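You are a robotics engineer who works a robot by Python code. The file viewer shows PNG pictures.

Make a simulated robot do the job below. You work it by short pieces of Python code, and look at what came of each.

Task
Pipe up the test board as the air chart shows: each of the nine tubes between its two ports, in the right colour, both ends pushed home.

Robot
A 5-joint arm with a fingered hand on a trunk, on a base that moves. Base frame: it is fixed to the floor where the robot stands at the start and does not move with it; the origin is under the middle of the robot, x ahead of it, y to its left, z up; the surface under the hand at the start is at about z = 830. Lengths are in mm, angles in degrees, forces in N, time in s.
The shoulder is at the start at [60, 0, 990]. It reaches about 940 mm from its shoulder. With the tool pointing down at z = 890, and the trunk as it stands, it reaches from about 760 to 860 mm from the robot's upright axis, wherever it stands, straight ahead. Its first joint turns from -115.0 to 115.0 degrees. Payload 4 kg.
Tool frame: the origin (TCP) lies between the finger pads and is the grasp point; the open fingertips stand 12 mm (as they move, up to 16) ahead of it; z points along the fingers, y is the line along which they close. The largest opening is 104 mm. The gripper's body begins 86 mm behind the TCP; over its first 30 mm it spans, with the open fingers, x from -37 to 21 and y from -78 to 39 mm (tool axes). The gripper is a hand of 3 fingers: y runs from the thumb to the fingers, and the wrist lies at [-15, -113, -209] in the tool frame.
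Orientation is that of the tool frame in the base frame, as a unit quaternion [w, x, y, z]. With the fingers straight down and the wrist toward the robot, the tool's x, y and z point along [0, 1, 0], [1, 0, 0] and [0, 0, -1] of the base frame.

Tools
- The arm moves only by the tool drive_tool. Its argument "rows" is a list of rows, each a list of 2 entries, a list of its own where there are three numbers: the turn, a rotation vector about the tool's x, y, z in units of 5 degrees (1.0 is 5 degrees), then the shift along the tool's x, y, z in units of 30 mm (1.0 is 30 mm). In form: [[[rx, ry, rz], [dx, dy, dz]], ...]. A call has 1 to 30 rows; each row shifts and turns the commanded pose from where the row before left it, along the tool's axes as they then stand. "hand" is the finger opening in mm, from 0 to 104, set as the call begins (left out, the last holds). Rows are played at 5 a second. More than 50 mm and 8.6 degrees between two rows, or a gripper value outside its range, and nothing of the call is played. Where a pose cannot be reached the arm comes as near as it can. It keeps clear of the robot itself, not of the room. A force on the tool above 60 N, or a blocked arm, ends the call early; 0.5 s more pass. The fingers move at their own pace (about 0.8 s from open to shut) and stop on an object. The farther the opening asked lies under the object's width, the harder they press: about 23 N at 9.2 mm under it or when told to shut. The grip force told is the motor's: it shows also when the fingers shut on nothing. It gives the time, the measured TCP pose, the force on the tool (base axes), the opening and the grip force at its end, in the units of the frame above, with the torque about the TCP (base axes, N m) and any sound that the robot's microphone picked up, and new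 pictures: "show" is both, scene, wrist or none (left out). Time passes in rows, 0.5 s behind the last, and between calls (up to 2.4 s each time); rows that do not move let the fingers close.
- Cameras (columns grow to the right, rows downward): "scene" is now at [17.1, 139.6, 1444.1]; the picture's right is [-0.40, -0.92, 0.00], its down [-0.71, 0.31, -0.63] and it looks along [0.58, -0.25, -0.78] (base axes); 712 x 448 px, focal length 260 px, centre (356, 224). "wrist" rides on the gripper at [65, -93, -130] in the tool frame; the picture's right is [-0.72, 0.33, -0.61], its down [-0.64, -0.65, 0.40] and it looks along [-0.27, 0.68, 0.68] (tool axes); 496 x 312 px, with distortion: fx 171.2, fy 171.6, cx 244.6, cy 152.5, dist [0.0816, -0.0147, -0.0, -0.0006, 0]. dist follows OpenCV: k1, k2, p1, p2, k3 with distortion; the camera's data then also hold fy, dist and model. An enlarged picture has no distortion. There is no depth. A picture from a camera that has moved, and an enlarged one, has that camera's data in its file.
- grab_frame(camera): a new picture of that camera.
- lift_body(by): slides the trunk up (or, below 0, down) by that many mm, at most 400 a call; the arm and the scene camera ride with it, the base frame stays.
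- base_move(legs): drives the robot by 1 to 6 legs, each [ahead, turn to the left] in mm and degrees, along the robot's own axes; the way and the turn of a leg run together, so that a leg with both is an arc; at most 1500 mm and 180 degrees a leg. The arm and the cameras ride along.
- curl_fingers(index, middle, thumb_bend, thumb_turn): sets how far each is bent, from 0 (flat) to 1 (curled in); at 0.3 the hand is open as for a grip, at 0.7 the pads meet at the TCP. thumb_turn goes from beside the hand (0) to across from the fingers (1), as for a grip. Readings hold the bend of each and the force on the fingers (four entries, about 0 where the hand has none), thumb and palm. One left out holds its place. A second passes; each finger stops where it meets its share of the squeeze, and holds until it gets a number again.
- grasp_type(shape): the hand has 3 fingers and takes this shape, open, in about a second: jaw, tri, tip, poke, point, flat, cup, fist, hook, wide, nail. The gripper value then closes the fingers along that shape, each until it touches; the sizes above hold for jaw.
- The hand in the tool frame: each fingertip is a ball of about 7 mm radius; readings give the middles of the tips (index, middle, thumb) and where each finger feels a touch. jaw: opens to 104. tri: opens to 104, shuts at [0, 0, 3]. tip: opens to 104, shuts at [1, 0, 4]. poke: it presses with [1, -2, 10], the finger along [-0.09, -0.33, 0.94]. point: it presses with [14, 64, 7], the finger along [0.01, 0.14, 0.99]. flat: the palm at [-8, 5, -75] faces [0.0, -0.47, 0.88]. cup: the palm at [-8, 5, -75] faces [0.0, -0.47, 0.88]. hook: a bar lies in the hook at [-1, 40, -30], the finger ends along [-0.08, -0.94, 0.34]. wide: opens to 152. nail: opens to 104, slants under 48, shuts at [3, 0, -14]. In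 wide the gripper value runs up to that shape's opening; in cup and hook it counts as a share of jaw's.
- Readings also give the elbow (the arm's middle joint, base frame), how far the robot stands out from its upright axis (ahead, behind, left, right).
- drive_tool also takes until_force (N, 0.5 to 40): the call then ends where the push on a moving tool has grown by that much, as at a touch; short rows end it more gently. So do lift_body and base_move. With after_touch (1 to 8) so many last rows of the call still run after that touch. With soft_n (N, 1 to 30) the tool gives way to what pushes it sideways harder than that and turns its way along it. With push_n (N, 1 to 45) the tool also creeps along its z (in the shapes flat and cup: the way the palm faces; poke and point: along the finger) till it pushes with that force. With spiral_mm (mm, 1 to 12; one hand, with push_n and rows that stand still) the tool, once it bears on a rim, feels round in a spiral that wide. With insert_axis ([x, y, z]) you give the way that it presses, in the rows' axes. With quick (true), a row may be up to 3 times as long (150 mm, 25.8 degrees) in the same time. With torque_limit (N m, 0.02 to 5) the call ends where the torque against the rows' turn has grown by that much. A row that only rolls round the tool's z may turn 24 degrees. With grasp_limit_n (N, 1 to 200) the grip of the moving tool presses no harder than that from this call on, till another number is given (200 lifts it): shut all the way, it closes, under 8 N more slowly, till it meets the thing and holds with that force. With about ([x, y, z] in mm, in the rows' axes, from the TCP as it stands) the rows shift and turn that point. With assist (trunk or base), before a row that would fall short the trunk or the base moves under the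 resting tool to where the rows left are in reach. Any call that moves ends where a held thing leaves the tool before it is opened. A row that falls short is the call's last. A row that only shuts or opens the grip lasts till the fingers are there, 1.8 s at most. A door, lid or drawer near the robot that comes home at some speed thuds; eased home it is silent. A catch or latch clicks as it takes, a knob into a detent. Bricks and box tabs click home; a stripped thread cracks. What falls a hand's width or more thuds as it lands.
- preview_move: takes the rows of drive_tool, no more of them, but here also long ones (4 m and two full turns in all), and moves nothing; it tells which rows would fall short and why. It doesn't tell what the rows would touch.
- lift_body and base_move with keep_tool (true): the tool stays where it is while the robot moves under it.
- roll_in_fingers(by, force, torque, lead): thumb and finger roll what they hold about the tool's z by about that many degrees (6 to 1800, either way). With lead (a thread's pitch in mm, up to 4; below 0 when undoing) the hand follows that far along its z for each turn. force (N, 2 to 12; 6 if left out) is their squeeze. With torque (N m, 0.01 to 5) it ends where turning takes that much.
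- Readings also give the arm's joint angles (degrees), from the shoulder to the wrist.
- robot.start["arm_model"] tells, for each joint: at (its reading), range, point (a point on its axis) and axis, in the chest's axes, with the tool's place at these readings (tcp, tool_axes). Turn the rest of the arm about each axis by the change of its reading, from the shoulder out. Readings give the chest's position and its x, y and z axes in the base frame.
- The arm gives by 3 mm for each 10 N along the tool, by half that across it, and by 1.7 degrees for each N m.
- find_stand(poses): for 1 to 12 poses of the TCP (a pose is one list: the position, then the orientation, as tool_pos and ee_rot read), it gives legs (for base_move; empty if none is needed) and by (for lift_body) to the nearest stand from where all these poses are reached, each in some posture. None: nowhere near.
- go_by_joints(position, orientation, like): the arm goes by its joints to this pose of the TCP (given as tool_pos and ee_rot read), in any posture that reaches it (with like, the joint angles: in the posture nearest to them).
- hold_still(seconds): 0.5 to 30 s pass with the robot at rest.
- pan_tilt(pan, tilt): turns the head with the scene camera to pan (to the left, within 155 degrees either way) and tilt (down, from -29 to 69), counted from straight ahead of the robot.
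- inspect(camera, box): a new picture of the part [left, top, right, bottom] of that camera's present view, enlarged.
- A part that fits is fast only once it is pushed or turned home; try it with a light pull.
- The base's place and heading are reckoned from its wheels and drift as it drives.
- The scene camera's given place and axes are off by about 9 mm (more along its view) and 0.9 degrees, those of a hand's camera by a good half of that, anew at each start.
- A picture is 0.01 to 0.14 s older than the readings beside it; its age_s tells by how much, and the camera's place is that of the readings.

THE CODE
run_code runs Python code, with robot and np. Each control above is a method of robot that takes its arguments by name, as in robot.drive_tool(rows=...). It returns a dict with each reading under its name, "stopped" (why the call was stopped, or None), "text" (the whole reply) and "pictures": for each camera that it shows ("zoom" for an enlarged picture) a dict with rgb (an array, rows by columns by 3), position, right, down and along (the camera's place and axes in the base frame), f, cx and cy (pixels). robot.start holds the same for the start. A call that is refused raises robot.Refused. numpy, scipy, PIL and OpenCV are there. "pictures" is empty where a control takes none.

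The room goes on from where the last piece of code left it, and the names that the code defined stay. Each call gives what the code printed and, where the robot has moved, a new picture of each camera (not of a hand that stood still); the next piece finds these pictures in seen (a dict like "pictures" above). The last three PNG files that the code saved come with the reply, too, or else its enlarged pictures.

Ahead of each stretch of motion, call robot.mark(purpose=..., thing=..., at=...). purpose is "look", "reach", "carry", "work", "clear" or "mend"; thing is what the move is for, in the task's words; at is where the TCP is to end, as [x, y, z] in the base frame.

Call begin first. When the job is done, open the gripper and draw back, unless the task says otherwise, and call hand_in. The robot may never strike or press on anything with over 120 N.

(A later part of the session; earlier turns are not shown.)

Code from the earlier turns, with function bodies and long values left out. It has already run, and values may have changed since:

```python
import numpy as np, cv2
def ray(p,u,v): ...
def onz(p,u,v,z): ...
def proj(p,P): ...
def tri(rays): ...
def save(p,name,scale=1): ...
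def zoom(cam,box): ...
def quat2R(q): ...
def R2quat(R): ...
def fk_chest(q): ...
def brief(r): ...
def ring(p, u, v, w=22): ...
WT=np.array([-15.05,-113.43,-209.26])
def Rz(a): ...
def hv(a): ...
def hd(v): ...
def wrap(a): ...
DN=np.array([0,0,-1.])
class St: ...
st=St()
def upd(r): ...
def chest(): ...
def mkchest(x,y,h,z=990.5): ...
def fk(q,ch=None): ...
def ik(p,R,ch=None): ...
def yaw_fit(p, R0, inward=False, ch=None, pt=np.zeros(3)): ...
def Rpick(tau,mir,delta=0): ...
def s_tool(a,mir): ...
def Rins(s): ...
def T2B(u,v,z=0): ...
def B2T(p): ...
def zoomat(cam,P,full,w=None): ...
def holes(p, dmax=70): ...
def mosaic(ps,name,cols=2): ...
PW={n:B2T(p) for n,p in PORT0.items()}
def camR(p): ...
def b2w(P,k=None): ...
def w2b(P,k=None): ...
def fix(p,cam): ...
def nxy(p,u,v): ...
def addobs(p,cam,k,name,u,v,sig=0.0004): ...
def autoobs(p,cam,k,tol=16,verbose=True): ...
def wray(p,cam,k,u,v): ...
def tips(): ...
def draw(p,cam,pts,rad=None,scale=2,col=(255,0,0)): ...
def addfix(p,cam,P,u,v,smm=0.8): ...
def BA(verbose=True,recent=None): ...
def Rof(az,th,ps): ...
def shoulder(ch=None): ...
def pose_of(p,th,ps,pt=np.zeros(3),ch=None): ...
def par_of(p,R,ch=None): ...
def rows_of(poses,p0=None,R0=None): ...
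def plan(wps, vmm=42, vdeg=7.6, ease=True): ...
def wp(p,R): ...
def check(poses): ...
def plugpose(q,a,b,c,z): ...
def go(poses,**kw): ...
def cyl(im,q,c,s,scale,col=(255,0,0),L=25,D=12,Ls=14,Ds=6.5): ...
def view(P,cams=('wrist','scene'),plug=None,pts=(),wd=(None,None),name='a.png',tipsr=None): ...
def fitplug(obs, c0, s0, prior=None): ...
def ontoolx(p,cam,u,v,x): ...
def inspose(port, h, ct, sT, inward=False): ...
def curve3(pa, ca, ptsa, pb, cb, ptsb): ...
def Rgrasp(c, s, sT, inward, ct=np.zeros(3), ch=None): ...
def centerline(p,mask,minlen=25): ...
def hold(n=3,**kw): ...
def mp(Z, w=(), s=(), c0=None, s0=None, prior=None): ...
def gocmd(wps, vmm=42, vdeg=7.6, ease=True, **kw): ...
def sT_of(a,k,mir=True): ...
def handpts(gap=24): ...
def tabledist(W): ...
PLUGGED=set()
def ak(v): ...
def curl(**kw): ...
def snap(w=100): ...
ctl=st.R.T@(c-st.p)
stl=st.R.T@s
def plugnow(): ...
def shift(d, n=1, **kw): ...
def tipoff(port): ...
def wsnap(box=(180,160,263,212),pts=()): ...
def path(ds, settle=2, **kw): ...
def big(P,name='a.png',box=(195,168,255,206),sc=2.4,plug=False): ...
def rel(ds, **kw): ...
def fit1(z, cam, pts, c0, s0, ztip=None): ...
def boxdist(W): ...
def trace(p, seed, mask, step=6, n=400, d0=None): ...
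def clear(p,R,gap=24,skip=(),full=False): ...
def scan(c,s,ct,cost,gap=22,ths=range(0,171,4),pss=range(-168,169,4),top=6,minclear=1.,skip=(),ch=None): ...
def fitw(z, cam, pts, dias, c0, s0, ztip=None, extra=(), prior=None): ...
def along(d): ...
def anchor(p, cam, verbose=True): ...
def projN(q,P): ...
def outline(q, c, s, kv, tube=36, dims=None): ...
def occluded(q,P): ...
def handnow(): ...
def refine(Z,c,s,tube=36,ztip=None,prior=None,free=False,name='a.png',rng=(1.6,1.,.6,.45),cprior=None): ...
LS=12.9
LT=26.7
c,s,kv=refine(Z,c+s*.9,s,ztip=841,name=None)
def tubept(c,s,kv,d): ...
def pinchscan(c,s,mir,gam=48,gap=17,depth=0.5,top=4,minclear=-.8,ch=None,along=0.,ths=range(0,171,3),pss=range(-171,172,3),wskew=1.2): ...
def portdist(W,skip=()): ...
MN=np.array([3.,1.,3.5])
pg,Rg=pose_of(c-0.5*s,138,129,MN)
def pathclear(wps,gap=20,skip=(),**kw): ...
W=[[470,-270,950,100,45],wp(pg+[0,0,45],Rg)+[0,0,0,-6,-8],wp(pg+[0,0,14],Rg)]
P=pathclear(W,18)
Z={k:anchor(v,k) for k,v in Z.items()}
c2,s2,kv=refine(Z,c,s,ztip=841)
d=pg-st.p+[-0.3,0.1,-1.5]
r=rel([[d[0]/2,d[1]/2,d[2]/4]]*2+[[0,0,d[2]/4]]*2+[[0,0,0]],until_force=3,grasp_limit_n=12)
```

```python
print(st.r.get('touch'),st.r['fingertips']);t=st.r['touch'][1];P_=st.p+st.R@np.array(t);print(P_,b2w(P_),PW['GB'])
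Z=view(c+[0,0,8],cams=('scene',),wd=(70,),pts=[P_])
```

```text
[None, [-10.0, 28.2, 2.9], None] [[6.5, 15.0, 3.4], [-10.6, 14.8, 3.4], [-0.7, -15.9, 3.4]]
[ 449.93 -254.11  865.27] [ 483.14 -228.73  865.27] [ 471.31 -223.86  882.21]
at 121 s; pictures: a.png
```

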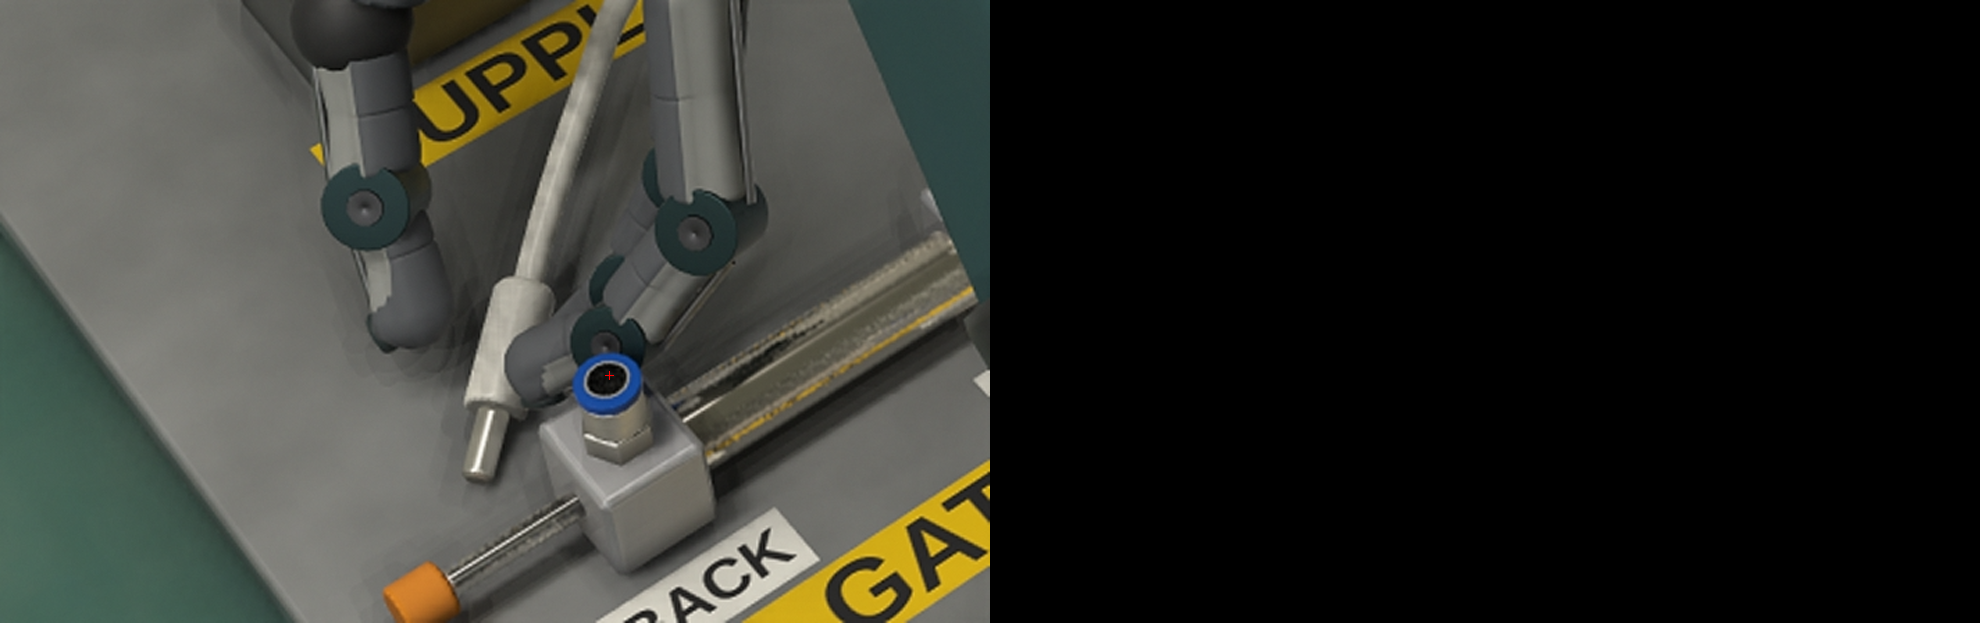

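```python
for n,u,v,x in [('thIP',365,208,-8),('mDIP',604,345,-18),('mPIP',695,233,-19),('mtip',541,367,-11),('thtip',412,314,0)]:
    print(n,ontoolx(Z['scene'],'scene',u/1.39,v/1.39,x))
e=hv(36)
r=rel([e*4+[0,0,.5],e*4+[0,0,-1.5],e*3+[0,0,-2.5],e*1+[0,0,-2.5],[0,0,-2.5],[0,0,-1],[0,0,0]],until_force=3.5)
print(tips(),r.get('touch'))
Z=view(c+e*8+[0,0,3],cams=('scene',),wd=(70,));Z={k:anchor(v,k) for k,v in Z.items()}
c2,s2,kv=refine(Z,c+e*8,s,ztip=841,rng=(3,2,1.2,.7,.45));print(st.R.T@(c2-st.p),st.R.T@s2)
```

```text
thIP [ -8.   -23.74 -17.79]
mDIP [-18.    29.13  -5.95]
mPIP [-19.    43.66 -31.34]
mtip [-11.    15.26   3.95]
thtip [  0.   -15.32   3.97]
t 122 stopped in row 6: the force on the tool changed by as much as was asked; the commanded pose now lies on the row's line, as far along as the tool got pos [ 488.5 -244.4  856.1] F [0.2, 1.0, 1.4] None fing [1.1, 0.0, 0.0, 0.0, 0.1, 0.1] []
[array([ 477.48, -254.9 ,  849.24]), array([ 468.4 , -242.45,  858.86]), array([ 500.91, -234.06,  854.08])] [[10.2, 16.1, 12.6], None, None]
scene ['GB'] shift [ 0.01 -0.51  0.18]
cost 7 n [42] c [ 487.8  -245.57  848.23] hd 125 pitch -5 sd [0.29 0.15 0.43] [0.6 0.9] 
[5.02 1.38 6.05] [-0.76  0.07  0.64]
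at 122 s; pictures: scene, wrist, a.png
```

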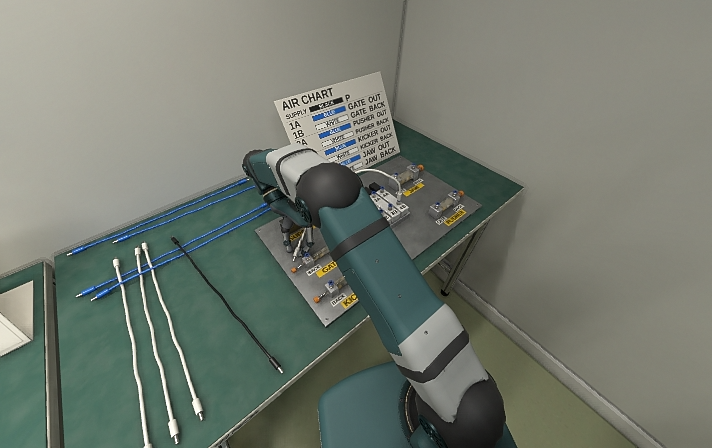

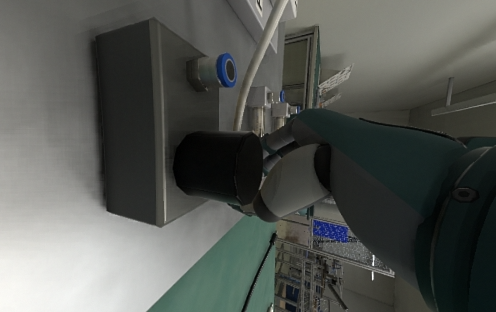

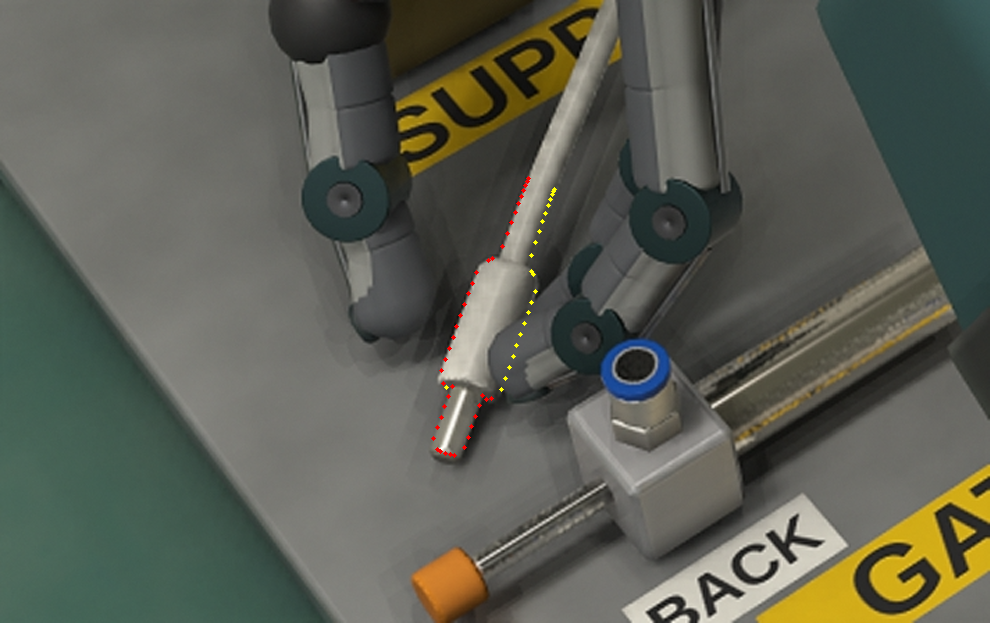

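```python
def handpts(gap=24):
    g=gap/2+7;P=[]
    for x in (6,-11):
        ch=np.array([[x,g,4],[x,g*.85+16,-6],[x,g*.55+35,-31],[x*1.1,34,-80]])
        P.append([x,g+2,8.5,4.])
        for i in range(3):
            for t in np.linspace(0,1,4 if i<2 else 7)[:-1]: P.append(np.r_[ch[i]+(ch[i+1]-ch[i])*t,6.5 if i==0 and t<.5 else (7.5 if i<2 and t<.5 else 8.5)])
    ch=np.array([[0,-g-.5,3],[0,-g-8,-18],[0,-g*.5-30,-51],[0,-32,-80],[-3,-25,-105]]);rd=[7,9,11,20,22]
    P.append([0,-g-4,5,4.])
    for i in range(4):
        for t in np.linspace(0,1,5)[:-1]: P.append(np.r_[ch[i]+(ch[i+1]-ch[i])*t,rd[i]+(rd[i+1]-rd[i])*t])
    for t in np.linspace(0,1,7): P.append(np.r_[np.array([-3,26,-82])*(1-t)+np.array([-12,-50,-128])*t,17+13*t])
    P+=[[-15,-66,-146,42],[-15,-90,-178,48],[-15,-113,-209,52],[68,-100,-137,26],[35,-88,-143,10]]
    return np.array(P,float)
def handnow():
    F=np.array(st.r['fingertips'],float);P=[]
    for f,x in zip(F[:2],(6,-11)):
        ch=np.array([f,[x,f[1]*.85+16,-6],[x,f[1]*.55+35,-31],[x,34,-80]]) if f[2]>-10 else np.array([f,[x,-4,-42],[x,23,-32],[x,34,-80]])
        for i in range(3):
            for t in np.linspace(0,1,6)[:-1]: P.append(np.r_[ch[i]+(ch[i+1]-ch[i])*t,6.6 if i==0 and t<.5 else 8.5])
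    f=F[2];ch=np.array([f+[0,0,.7],[f[0],f[1]-9,-19],[0,f[1]*.5-30,-51],[0,-32,-80],[-3,-25,-105]]);rd=[7.8,10.5,12,21,22]
    for i in range(4):
        for t in np.linspace(0,1,7)[:-1]: P.append(np.r_[ch[i]+(ch[i+1]-ch[i])*t,rd[i]+(rd[i+1]-rd[i])*t])
    for t in np.linspace(0,1,7): P.append(np.r_[np.array([-3,26,-82])*(1-t)+np.array([-12,-50,-128])*t,17+13*t])
    return np.array(P+[[-15,-66,-146,42],[-15,-90,-178,48],[-15,-113,-209,52]],float)
ix=np.array([6.5,15,3.4]);I0=st.p+st.R@ix;u=np.array([6,21.,1]);u/=np.linalg.norm(u)
sE=hv(125)*np.cos(.17)+DN*np.sin(.17)
for th,ps in ((138,129),(140,135),(140,140),(140,145),(138,145)):
    p,R=pose_of(I0+[0,0,-.7],th,ps,ix);sl=R.T@sE
    print(th,ps,ik(p,R)[0].round(),'tips',[round((p+R@np.array(t))[2],1) for t in ([6,12,4],[-11,12,4],[0,-9,3])],'ak',np.round(ak(sl)),'skew %.0f'%np.degrees(np.arcsin(sl@u)),'c',R.T@(c2-p),clear(p,R,16),(p+R@np.array([68,-100,-137])).round())
```

```text
138 129 [-26.  52.   0.  65.   0. 111. 129.] tips [np.float64(848.4), np.float64(858.2), np.float64(853.3)] ak [-45.   4.] skew -5 c [4.72 1.36 5.53] (-0.4, [6.0, 17.0, 8.0]) [ 642. -309.  931.]
140 135 [-26.  54.   0.  63.   0. 113. 135.] tips [np.float64(848.2), np.float64(857.4), np.float64(851.3)] ak [-47.   7.] skew -3 c [3.38 1.54 5.05] (-0.4, [6.0, 17.0, 8.0]) [ 642. -314.  928.]
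140 140 [-26.  54.   0.  63.   0. 113. 140.] tips [np.float64(848.0), np.float64(856.4), np.float64(850.1)] ak [-50.  10.] skew -1 c [2.44 1.76 4.82] (-0.5, [6.0, 17.0, 8.0]) [ 639. -316.  930.]
140 145 [-27.  54.   0.  63.   0. 113. 145.] tips [np.float64(847.9), np.float64(855.4), np.float64(849.0)] ak [-52.  12.] skew 1 c [1.53 2.05 4.54] (-0.6, [6.0, 17.0, 8.0]) [ 637. -319.  933.]
138 145 [-27.  52.   0.  65.   0. 111. 145.] tips [np.float64(848.0), np.float64(855.2), np.float64(849.7)] ak [-54.  13.] skew 1 c [1.66 2.03 4.83] (-0.7, [6.0, 17.0, 8.0]) [ 634. -318.  939.]
at 122 s; pictures: none, as the robot has not moved
```

```python
p,R=pose_of(I0+[0,0,-.7],140,140,ix);st.cmd=None
r=gocmd([wp(p,R)],vdeg=6)
curl(index=0.76,thumb_bend=0.70)
r=hold(2)
Z=view(st.p+st.R@MN,cams=('scene',),wd=(70,),tipsr=6.3)
```

```text
t 123 stop None pos [ 489.  -245.1  853.7] err [-0.91 -0.2   0.24] rot err 0.3 F [0.5, -0.2, 2.9] gap 17.2 grip 0.0
t 124 None gap 7.5 grip 6.8 [0.69, 0.63, 0.7, 1.0] [8.5, 0.1, 0.0, 0.0, 4.9, 0.0] [[6.5, 9.6, 2.6], [-11.6, 16.2, 4.3], [-2.5, -10.2, 3.9]] [[7.1, 7.4, 5.4], None, [-0.1, -5.0, 4.3]]
t 125 stopped in row 2: the held thing left the tool; the commanded pose is now the measured one gap 7.0 grip 7.7 [8.4, 0.1, 0.0, 0.0, 6.5, 0.0] [[6.5, 9.6, 2.6], [-11.6, 16.2, 4.3], [-2.5, -10.2, 3.9]] [[6.5, 6.8, 5.3], None, [0.1, -5.4, 4.1]] [-1.08, -0.5, 3.07]
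at 125 s; pictures: scene, wrist, a.png
```

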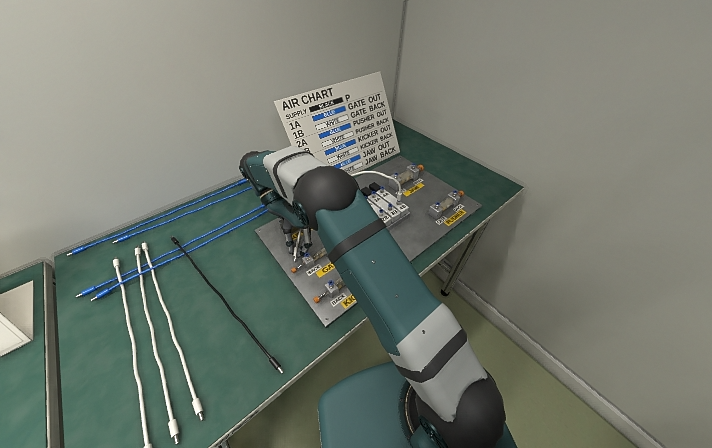

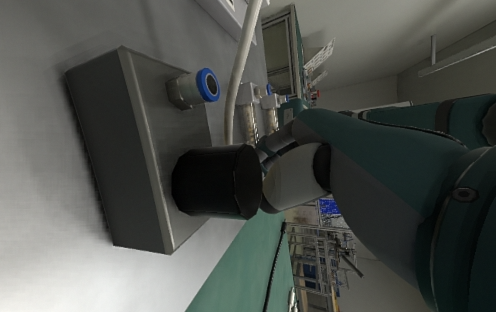

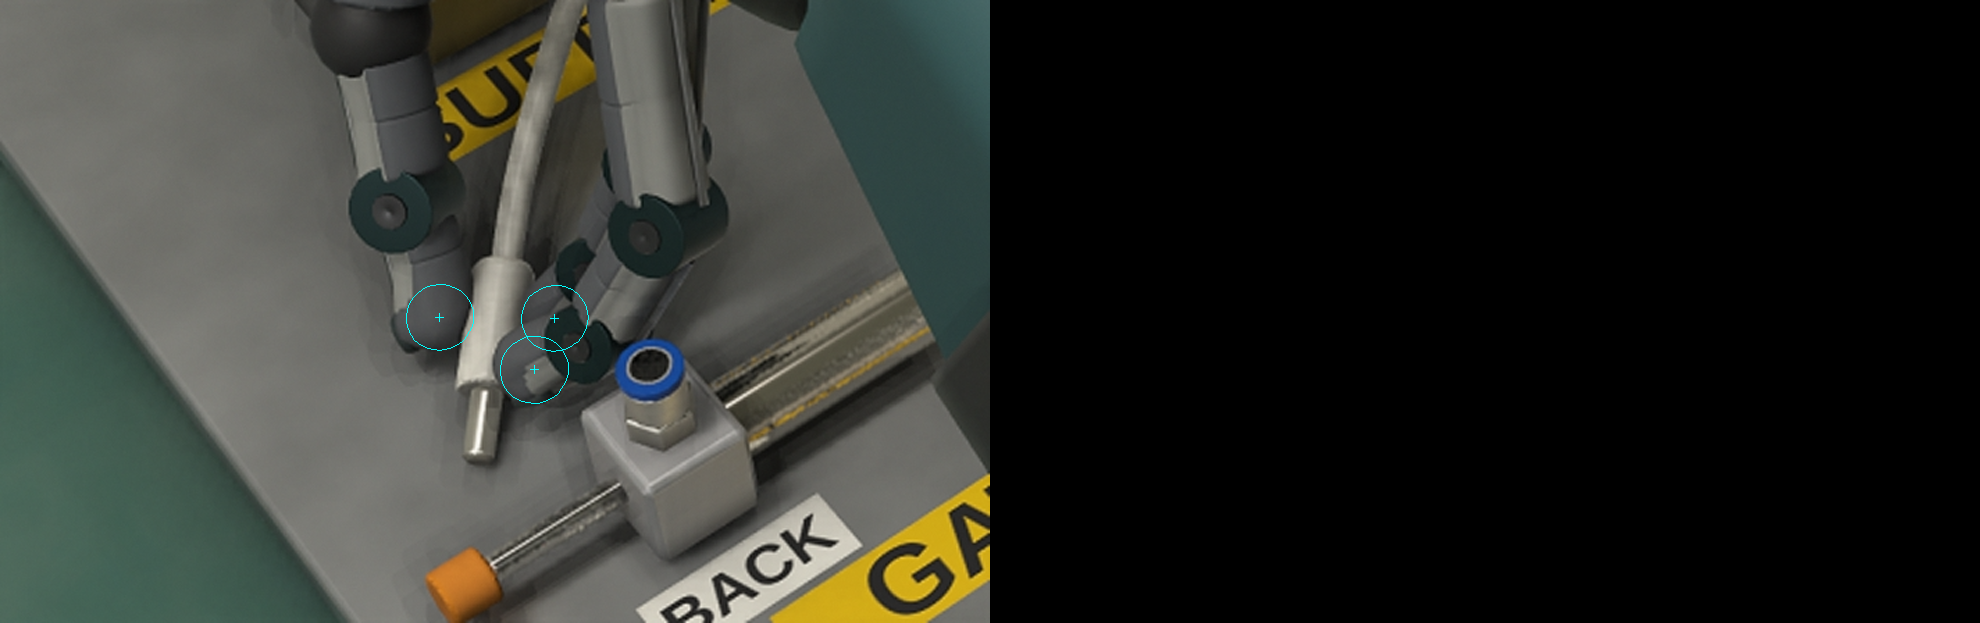

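```python
robot.mark(purpose='carry',thing='white tube',at=(w2b(PW['JB'])+[0,0,13]).tolist())
st.cmd=None;w0=wp(st.p,st.R)
r=gocmd([w0+[2,1,20,0,0],w0+[-10,-8,55,-8,-4]],vmm=25);print(r['finger forces'],r['fingertips'],r.get('touch'))
curl(middle=0.69)
def pinchpt():
    F=np.array(st.r['fingertips'],float);f=np.array(st.r['finger forces']);i=0 if f[0]>=f[1] else 1
    return st.p+st.R@(F[i]*.47+F[2]*.53)
Z=view(st.p+st.R@MN,wd=(90,70));
c,s,kv=refine(Z,pinchpt(),st.R@np.array([-.75,.2,.62]),prior=pinchpt(),rng=(3,2,1.2,.7,.45));ctl=st.R.T@(c-st.p);stl=st.R.T@s;print(ctl,stl,ak(stl))
```

```text
n 4 all ok False qmin [-27.  42.   0.  62.   0. 108. 136.] qmax [-25.  53.   0.  72.   0. 115. 140.]
Traceback (most recent call last):
  File "code86", line 3, in <module>
    r=gocmd([w0+[2,1,20,0,0],w0+[-10,-8,55,-8,-4]],vmm=25);print(r['finger forces'],r['fingertips'],r.get('touch'))
  File "code33", line 7, in gocmd
    check(P);st.p,st.R=pm,Rm;raise RuntimeError('path out of reach')
                             ^^^^^^^^^^^^^^^^^^^^^^^^^^^^^^^^^^^^^^^
RuntimeError: path out of reach
at 125 s; pictures: none, as the robot has not moved
```

```python
r=gocmd([w0+[0,0,20,-4,-1],w0+[-12,-8,55,-12,-5]],vmm=25);print(r['finger forces'],r['fingertips'],r.get('touch'))
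curl(middle=0.69)
def pinchpt():
    F=np.array(st.r['fingertips'],float);f=np.array(st.r['finger forces']);i=0 if f[0]>=f[1] else 1
    return st.p+st.R@(F[i]*.47+F[2]*.53)
Z=view(st.p+st.R@MN,wd=(90,70));
c,s,kv=refine(Z,pinchpt(),st.R@np.array([-.75,.2,.62]),prior=pinchpt(),rng=(3,2,1.2,.7,.45));ctl=st.R.T@(c-st.p);stl=st.R.T@s;print(ctl,stl,ak(stl))
```

```text
t 127 stop None pos [ 477.8 -253.8  909.6] err [ 0.7 -0.9  0.8] rot err 0.4 F [0.4, 0.3, -0.5] gap 8.0 grip 2.7
[3.0, 0.0, 0.0, 0.1, 3.0, 0.1] [[6.9, 7.5, 3.3], [-11.6, 16.2, 4.3], [-1.0, -13.1, 4.3]] [[4.9, 4.1, 2.8], None, [1.1, -6.7, 4.4]]
t 128 None gap 6.9 grip 8.1 [0.69, 0.67, 0.7, 1.0] [5.3, 2.5, 0.0, 0.1, 7.8, 0.1] [[8.1, 9.5, 3.2], [-10.7, 10.0, 5.2], [-1.0, -10.2, 3.9]] [[6.2, 5.2, 2.3], [-8.4, 8.4, 12.1], [1.0, -5.2, 4.8]]
cost 41 n [16, 35] c [ 479.57 -252.34  906.3 ] hd 129 pitch -5 sd [0.17 0.18 0.16] [0.3 0.5] 
[ 1.42 -1.6   3.12] [-0.85  0.23  0.48] (np.float64(-60.62845035288984), np.float64(13.383334163246285))
at 128 s; pictures: scene, wrist, a.png
```

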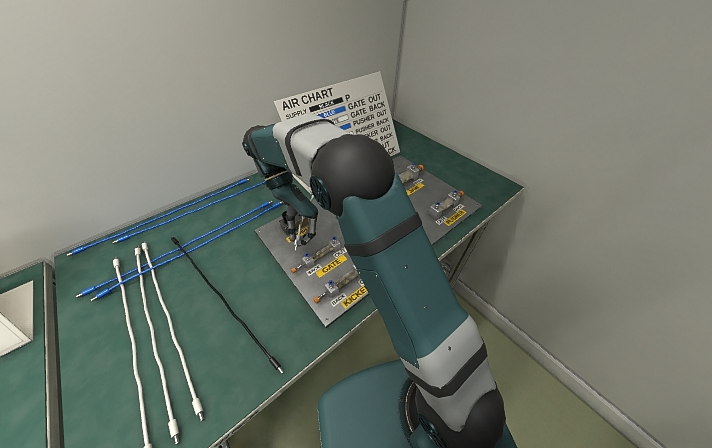

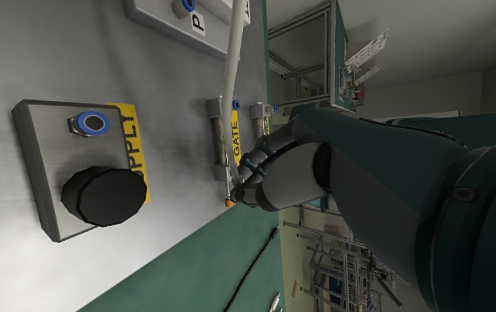

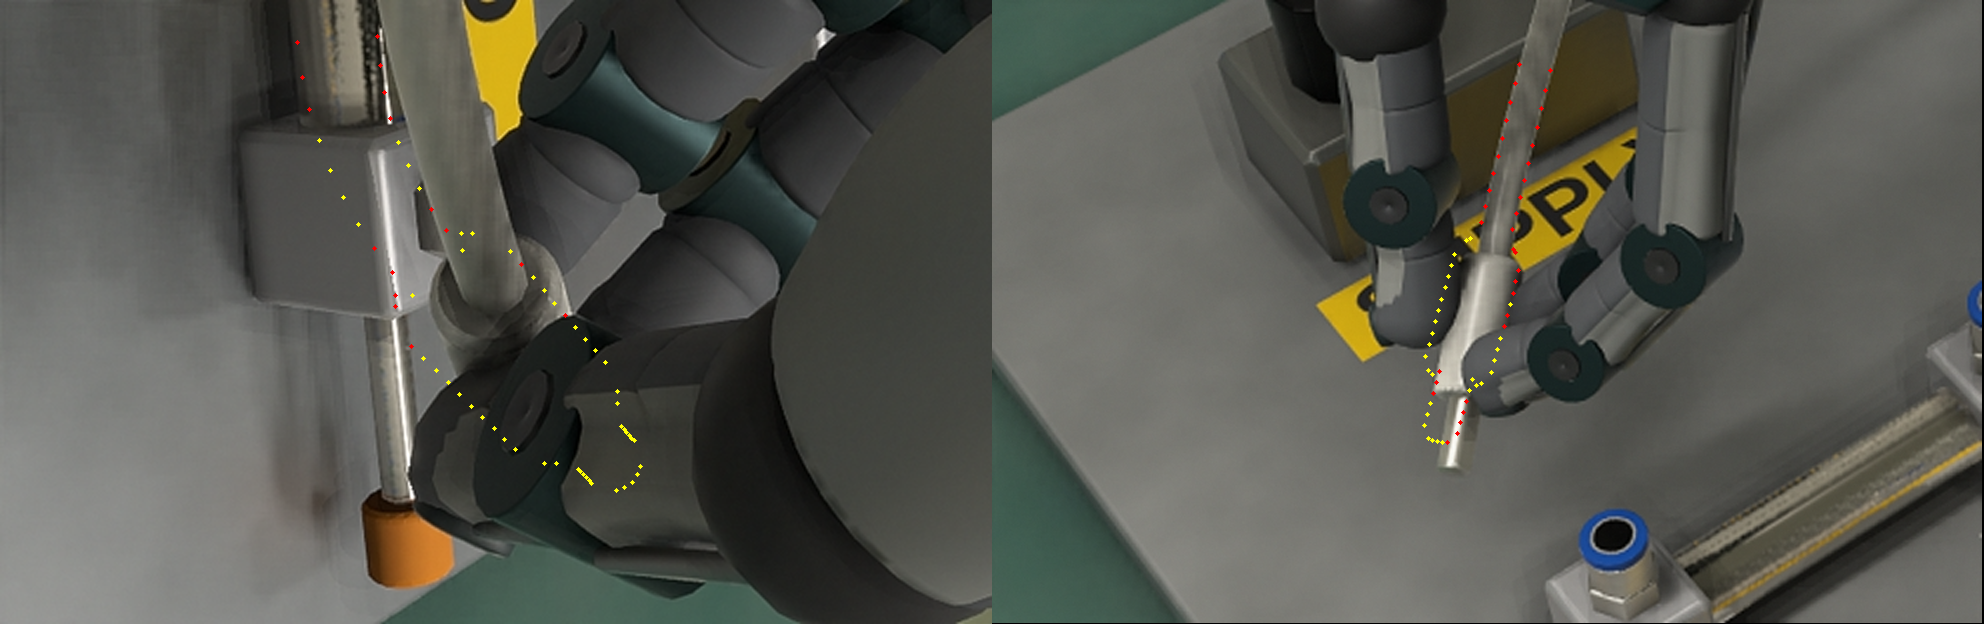

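```python
c,s=mp(Z,w=[(-LS,497,288)],s=[(-LS,1493,262),(LS,1461,378),(LT,1452,462)],c0=pinchpt(),s0=st.R@np.array([-.55,.2,.8]),prior=pinchpt())
c,s,kv=refine(Z,c,s,prior=pinchpt());ctl=st.R.T@(c-st.p);stl=st.R.T@s;print(ctl,stl,ak(stl),st.R.T@(pinchpt()-st.p))
p,R=inspose('JB',15,ctl,stl);print(p,ik(p,R),np.round(par_of(p,R)),clear(*inspose('JB',-14,ctl,stl),10,('JB',)))
```

```text
fit cost 12.8
c [ 476.52 -251.13  906.62] s [-0.62  0.75 -0.23] hd 130 pitch -13
cost 38 n [24, 43] c [ 476.87 -251.63  905.45] hd 129 pitch -20 sd [0.12 0.09 0.12] [0.3 0.6] 
[0.02 0.59 4.44] [-0.69  0.25  0.68] (np.float64(-45.03786684176554), np.float64(14.384456865620063)) [ 3.28 -0.94  3.57]
[ 464.23 -740.14  943.33] (array([20.46, 30.9 ,  0.  , 91.33,  0.  , 11.9 , 72.69]), np.float64(0.010887181587382219), True) [44. 73.] (13.5, [-11.0, 14.0, 8.0])
at 128 s; pictures: a.png
```

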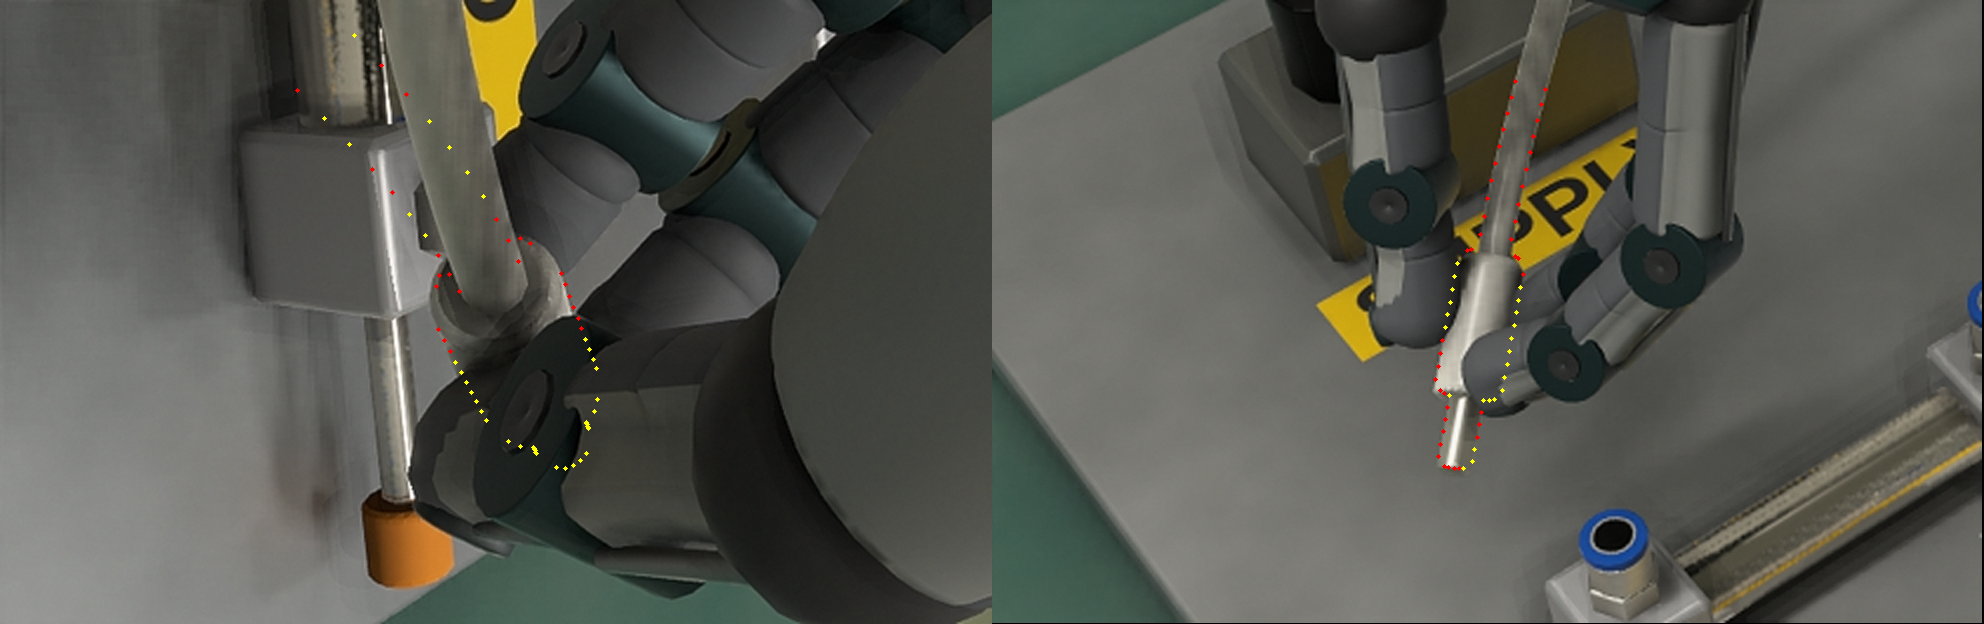

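```python
w1=wp(p,R);PJ=w2b(PW['JB'])
W=[[410,-370,990,100,115],[375,-540,1030,72,95],[435,-700,990,50,78],w1]
P=pathclear(W,10,vmm=36)
r=gocmd(W,vmm=36);print(r['finger forces'],r['fingertips'],r.get('touch'))
Z=view(PJ+[0,0,20],wd=(110,70),pts=[PJ],plug=plugnow())
```

```text
n 18 all ok True qmin [-23.   2.   0.  81.   0.  12.  73.] qmax [ 21.  34.   0. 106.   0.  99. 133.]
[29.7, 49.4, 59.5, 76.2, 89.4, 86.5, 92.8, 98.5, 88.9, 84.2, 79.8, 83.6, 97.2, 102.7, 85.8, 55.9, 33.8, 24.4]
t 132 stop None pos [ 465.  -739.7  943.8] err [0.77 0.44 0.47] rot err 0.2 F [-0.2, 0.7, -0.3] gap 6.9 grip 5.8
[6.0, 0.1, 0.1, 0.0, 6.4, 0.0] [[7.9, 8.9, 3.3], [-11.4, 9.3, 3.8], [-1.2, -10.8, 3.8]] [[5.8, 5.0, 2.9], None, [0.6, -6.4, 3.8]]
at 132 s; pictures: scene, wrist, a.png
```

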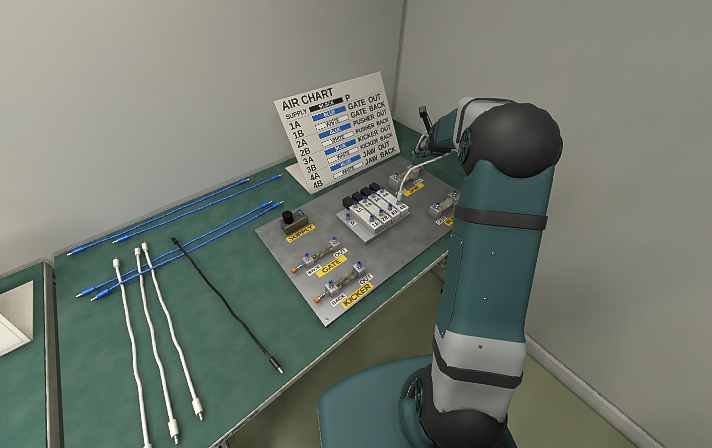

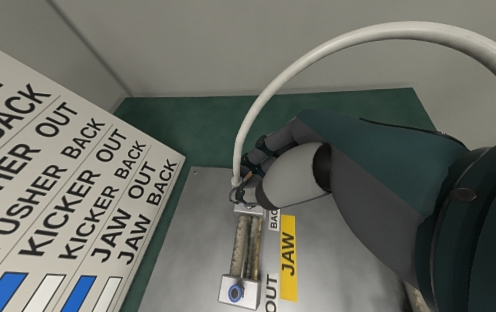

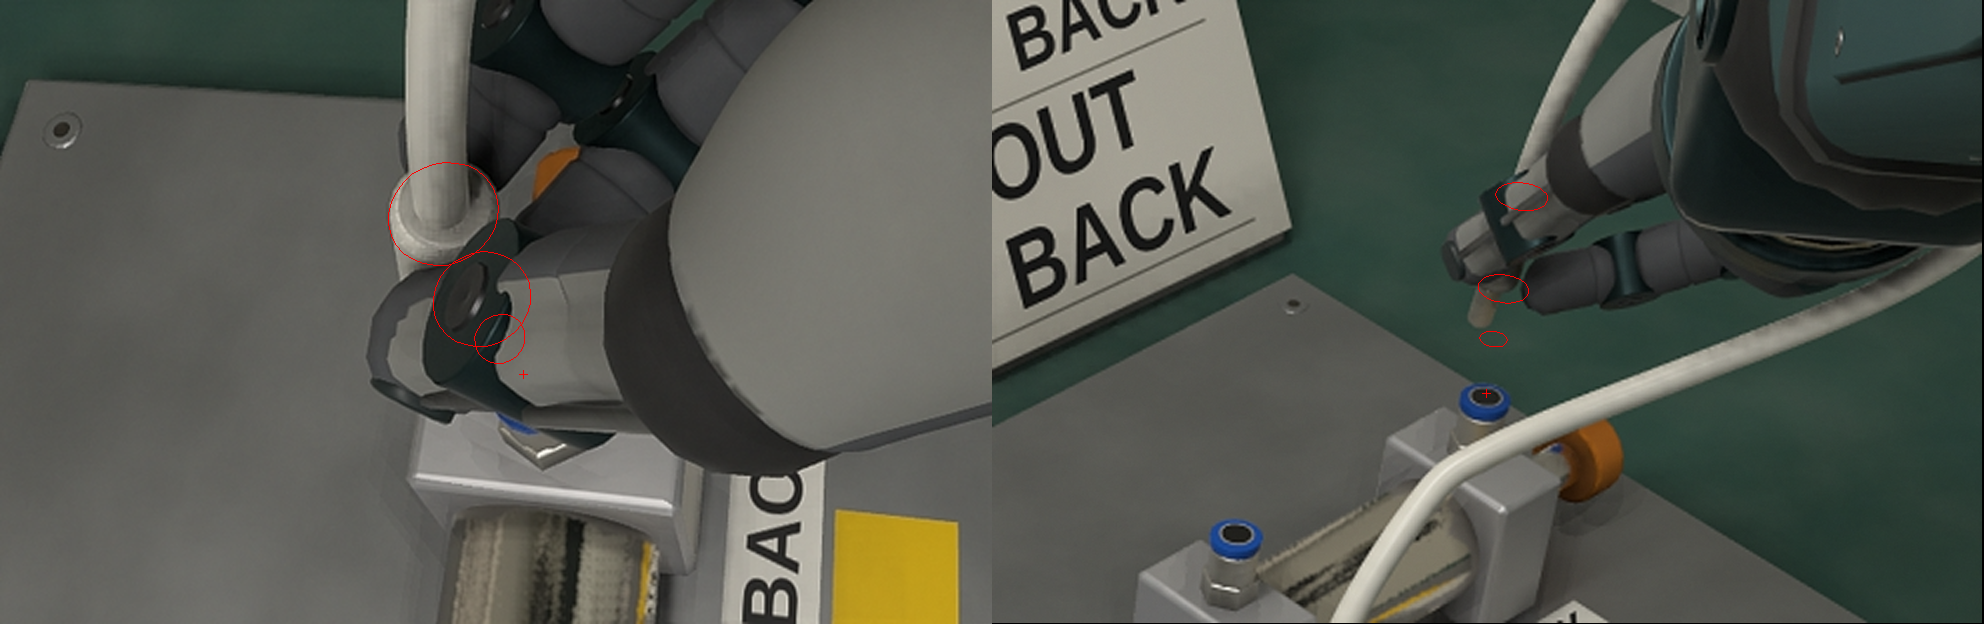

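```python
Z['scene']=anchor(Z['scene'],'scene')
c,s=mp(Z,w=[(-LS,440,218)],s=[(LT,1478,319)],c0=plugnow()[0],s0=plugnow()[1],prior=pinchpt())
c,s,kv=refine(Z,c,s,prior=pinchpt(),tube=16,cprior=(plugnow()[0],1.));print(st.R.T@(c-st.p),st.R.T@s,ak(st.R.T@s),'tip-port',c+LT*s-PJ,'tilt',np.degrees(np.arccos(-s[2])))
```

```text
scene ['JO', 'JB'] shift [ 0.04 -0.35  0.42]
fit cost 0.1
c [ 469.82 -739.54  943.26] s [ 0.15 -0.08 -0.99] hd -27 pitch -80
cost 13 n [33, 24] c [ 469.08 -739.95  944.34] hd 4 pitch -83 sd [0.26 0.5  0.65] [1.1 0.2] 
[ 3.06 -0.95  2.6 ] [-0.6   0.21  0.77] (np.float64(-37.79509034304901), np.float64(11.892189092491384)) tip-port [ 5.19  1.11 19.4 ] tilt 7.399743399299069
at 132 s; pictures: a.png
```

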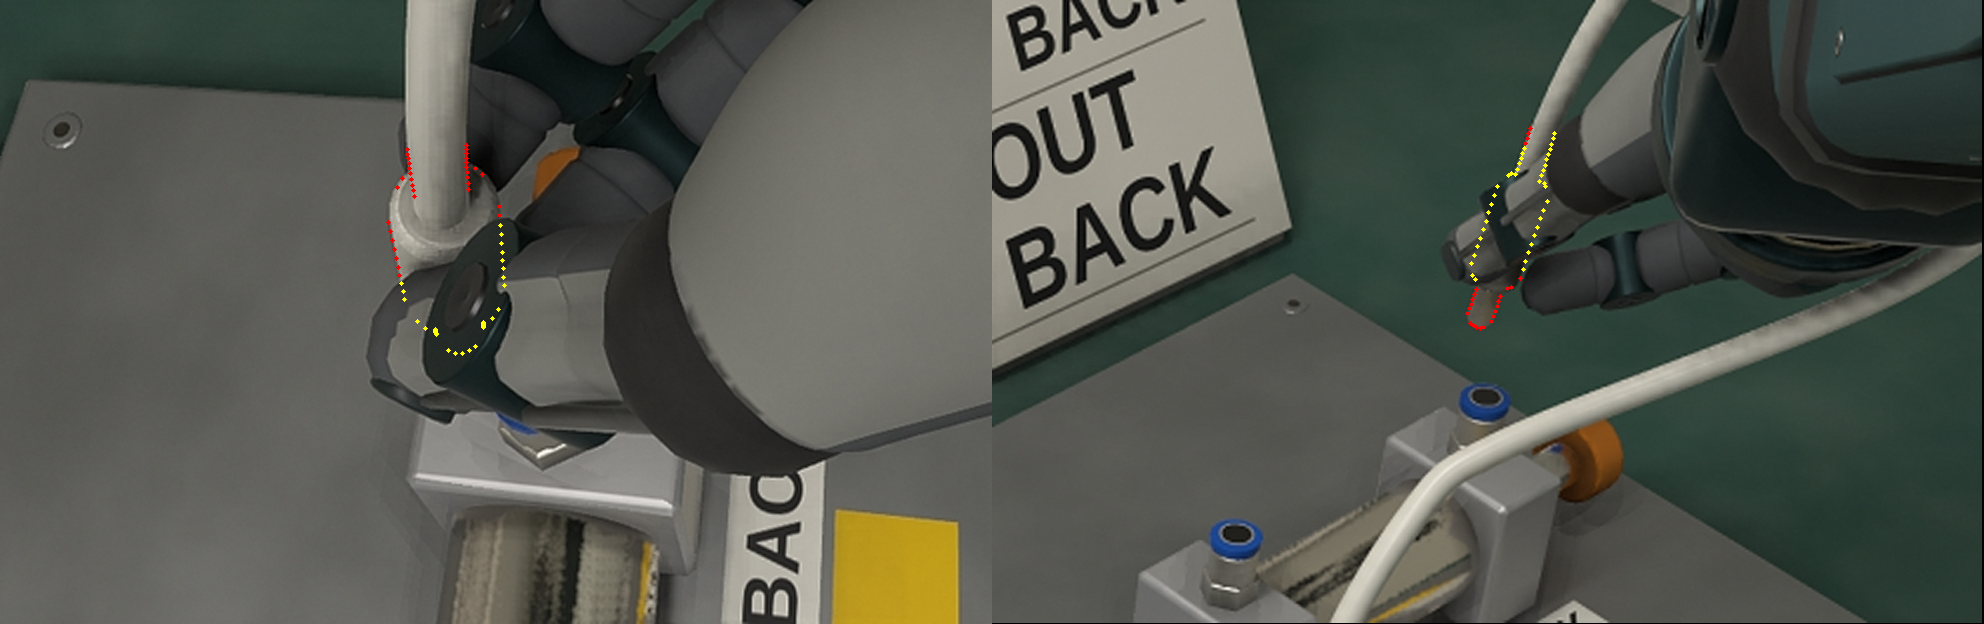

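```python
ctl=st.R.T@(c-st.p);stl=st.R.T@s
def sight(P,cam):
    o=fix(Z[cam],cam)['position'];return (P-o)/np.linalg.norm(P-o)
dray=sight(PJ,'scene');print(dray)
def tippose(P,inward=False):
    tip=ctl+LT*stl;R=yaw_fit(P,Rins(stl),inward,pt=tip);return P-R@tip,R
p,R=tippose(PJ-dray*7);off=st.p-st.cmd[0];print(off)
r=gocmd([wp(p-off,R)],vmm=10,vdeg=4);print(r['finger forces'],r['fingertips'])
def look(P,wd=(90,50),tube=16,name='a.png',sig=1.):
    global Z,ctl,stl
    Z=view(P+[0,0,12],wd=wd,name='c.png');Z['scene']=anchor(Z['scene'],'scene',False)
    c,s,kv=refine(Z,*plugnow(),prior=pinchpt(),tube=tube,cprior=(plugnow()[0],sig),name=name);ctl=st.R.T@(c-st.p);stl=st.R.T@s
    t=c+LT*s;d=sight(P,'scene');print('in tool',ctl,np.round(ak(stl)),'tip-port',t-P,'tilt %.1f'%np.degrees(np.arccos(-s[2])),'miss along sight',t+d*(P[2]-t[2])/d[2]-P)
    return t
t=look(PJ)
```

```text
[ 0.41 -0.72 -0.56]
[0.77 0.44 0.47]
t 136 stop None pos [ 458.8 -738.1  930.3] err [-0.76 -1.68  1.71] rot err 0.2 F [-0.6, 0.6, -0.8] gap 7.0 grip 6.0
[6.2, 0.1, 0.1, 0.1, 6.4, 0.0] [[7.9, 8.9, 3.3], [-11.4, 9.3, 3.8], [-1.2, -10.8, 3.8]]
cost 13 n [19, 23] c [ 462.93 -736.64  930.12] hd 87 pitch -84 sd [0.19 0.51 0.55] [1.2 1. ] 
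in tool [ 2.61 -2.09  2.83] [-39.   6.] tip-port [-4.28  6.81  5.09] tilt 5.7 miss along sight [-0.55  0.26  0.  ]
at 136 s; pictures: scene, wrist, c.png, a.png
```

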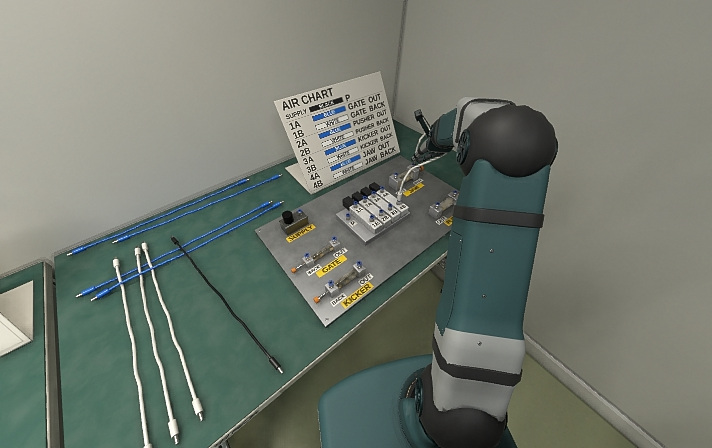

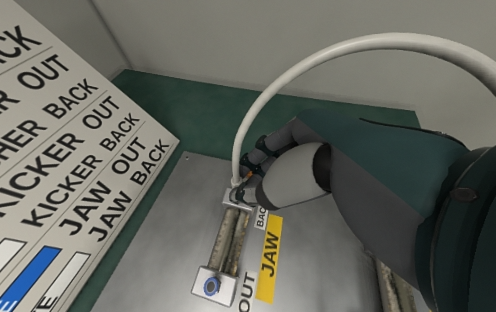

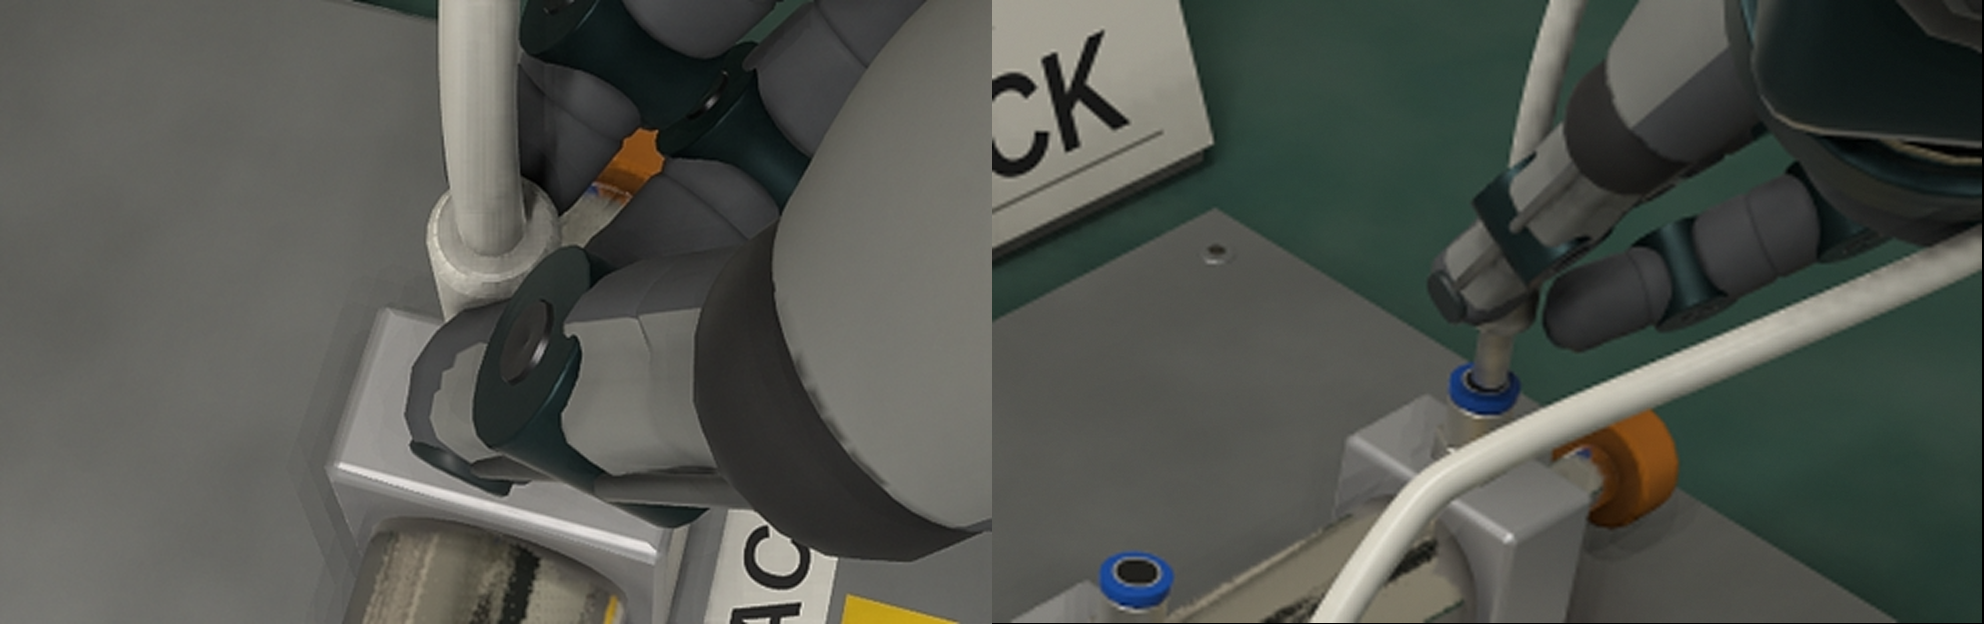

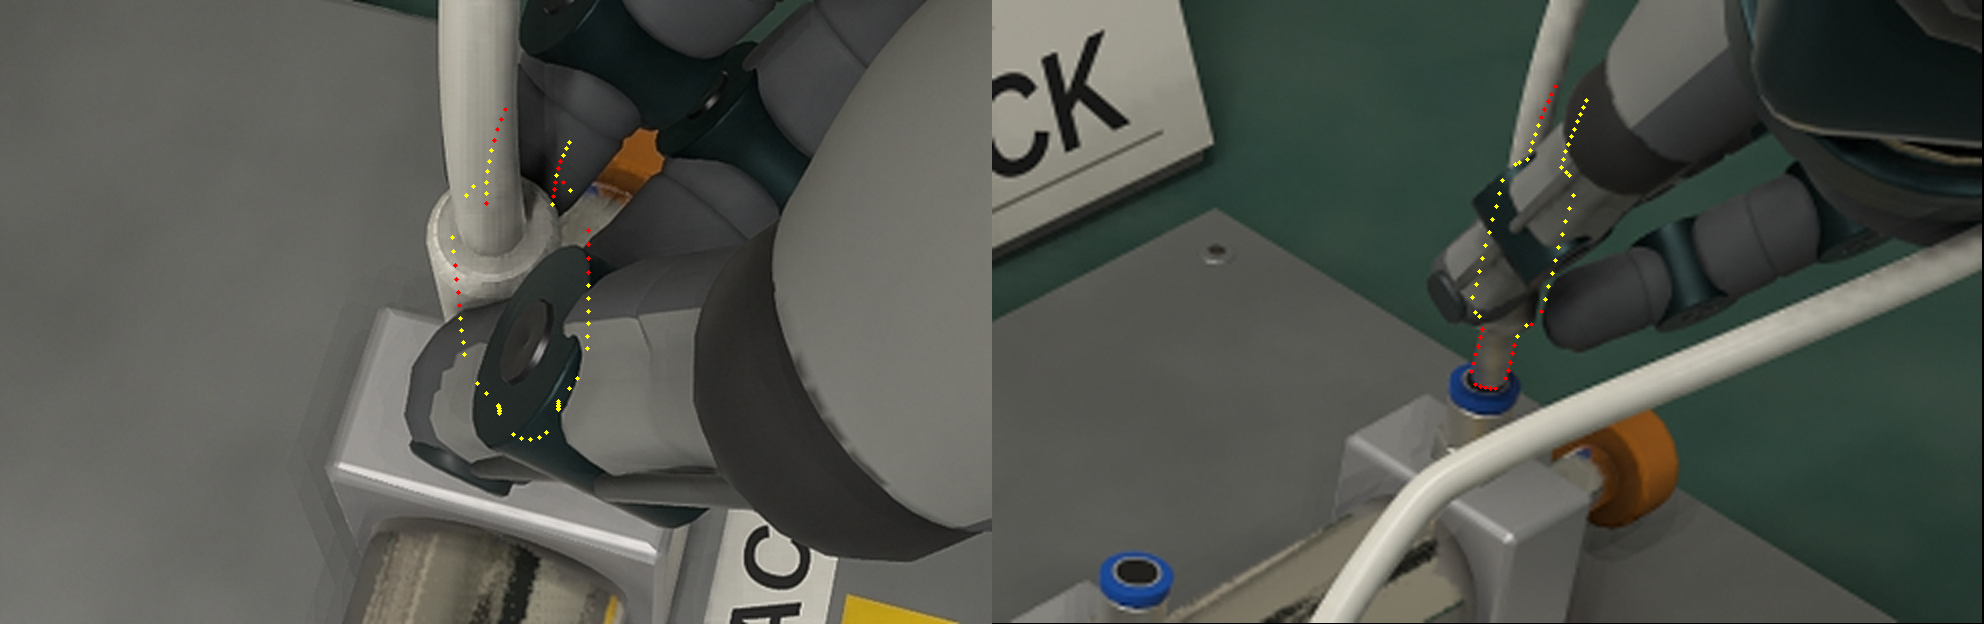

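```python
import inspect as _i
full=robot.grab_frame(camera='scene')['pictures']['scene'];save(full,'b.png',2)
Z=view(PJ+[0,0,12],wd=(90,50),name='a.png',pts=[PJ])
print(PJ,w2b(PW['JB']),dray,ctl,stl)
```

```text
[ 467.32 -740.79  898.46] [ 467.32 -740.79  898.46] [ 0.41 -0.72 -0.56] [ 2.61 -2.09  2.83] [-0.62  0.11  0.78]
at 139 s; pictures: b.png, a.png
```

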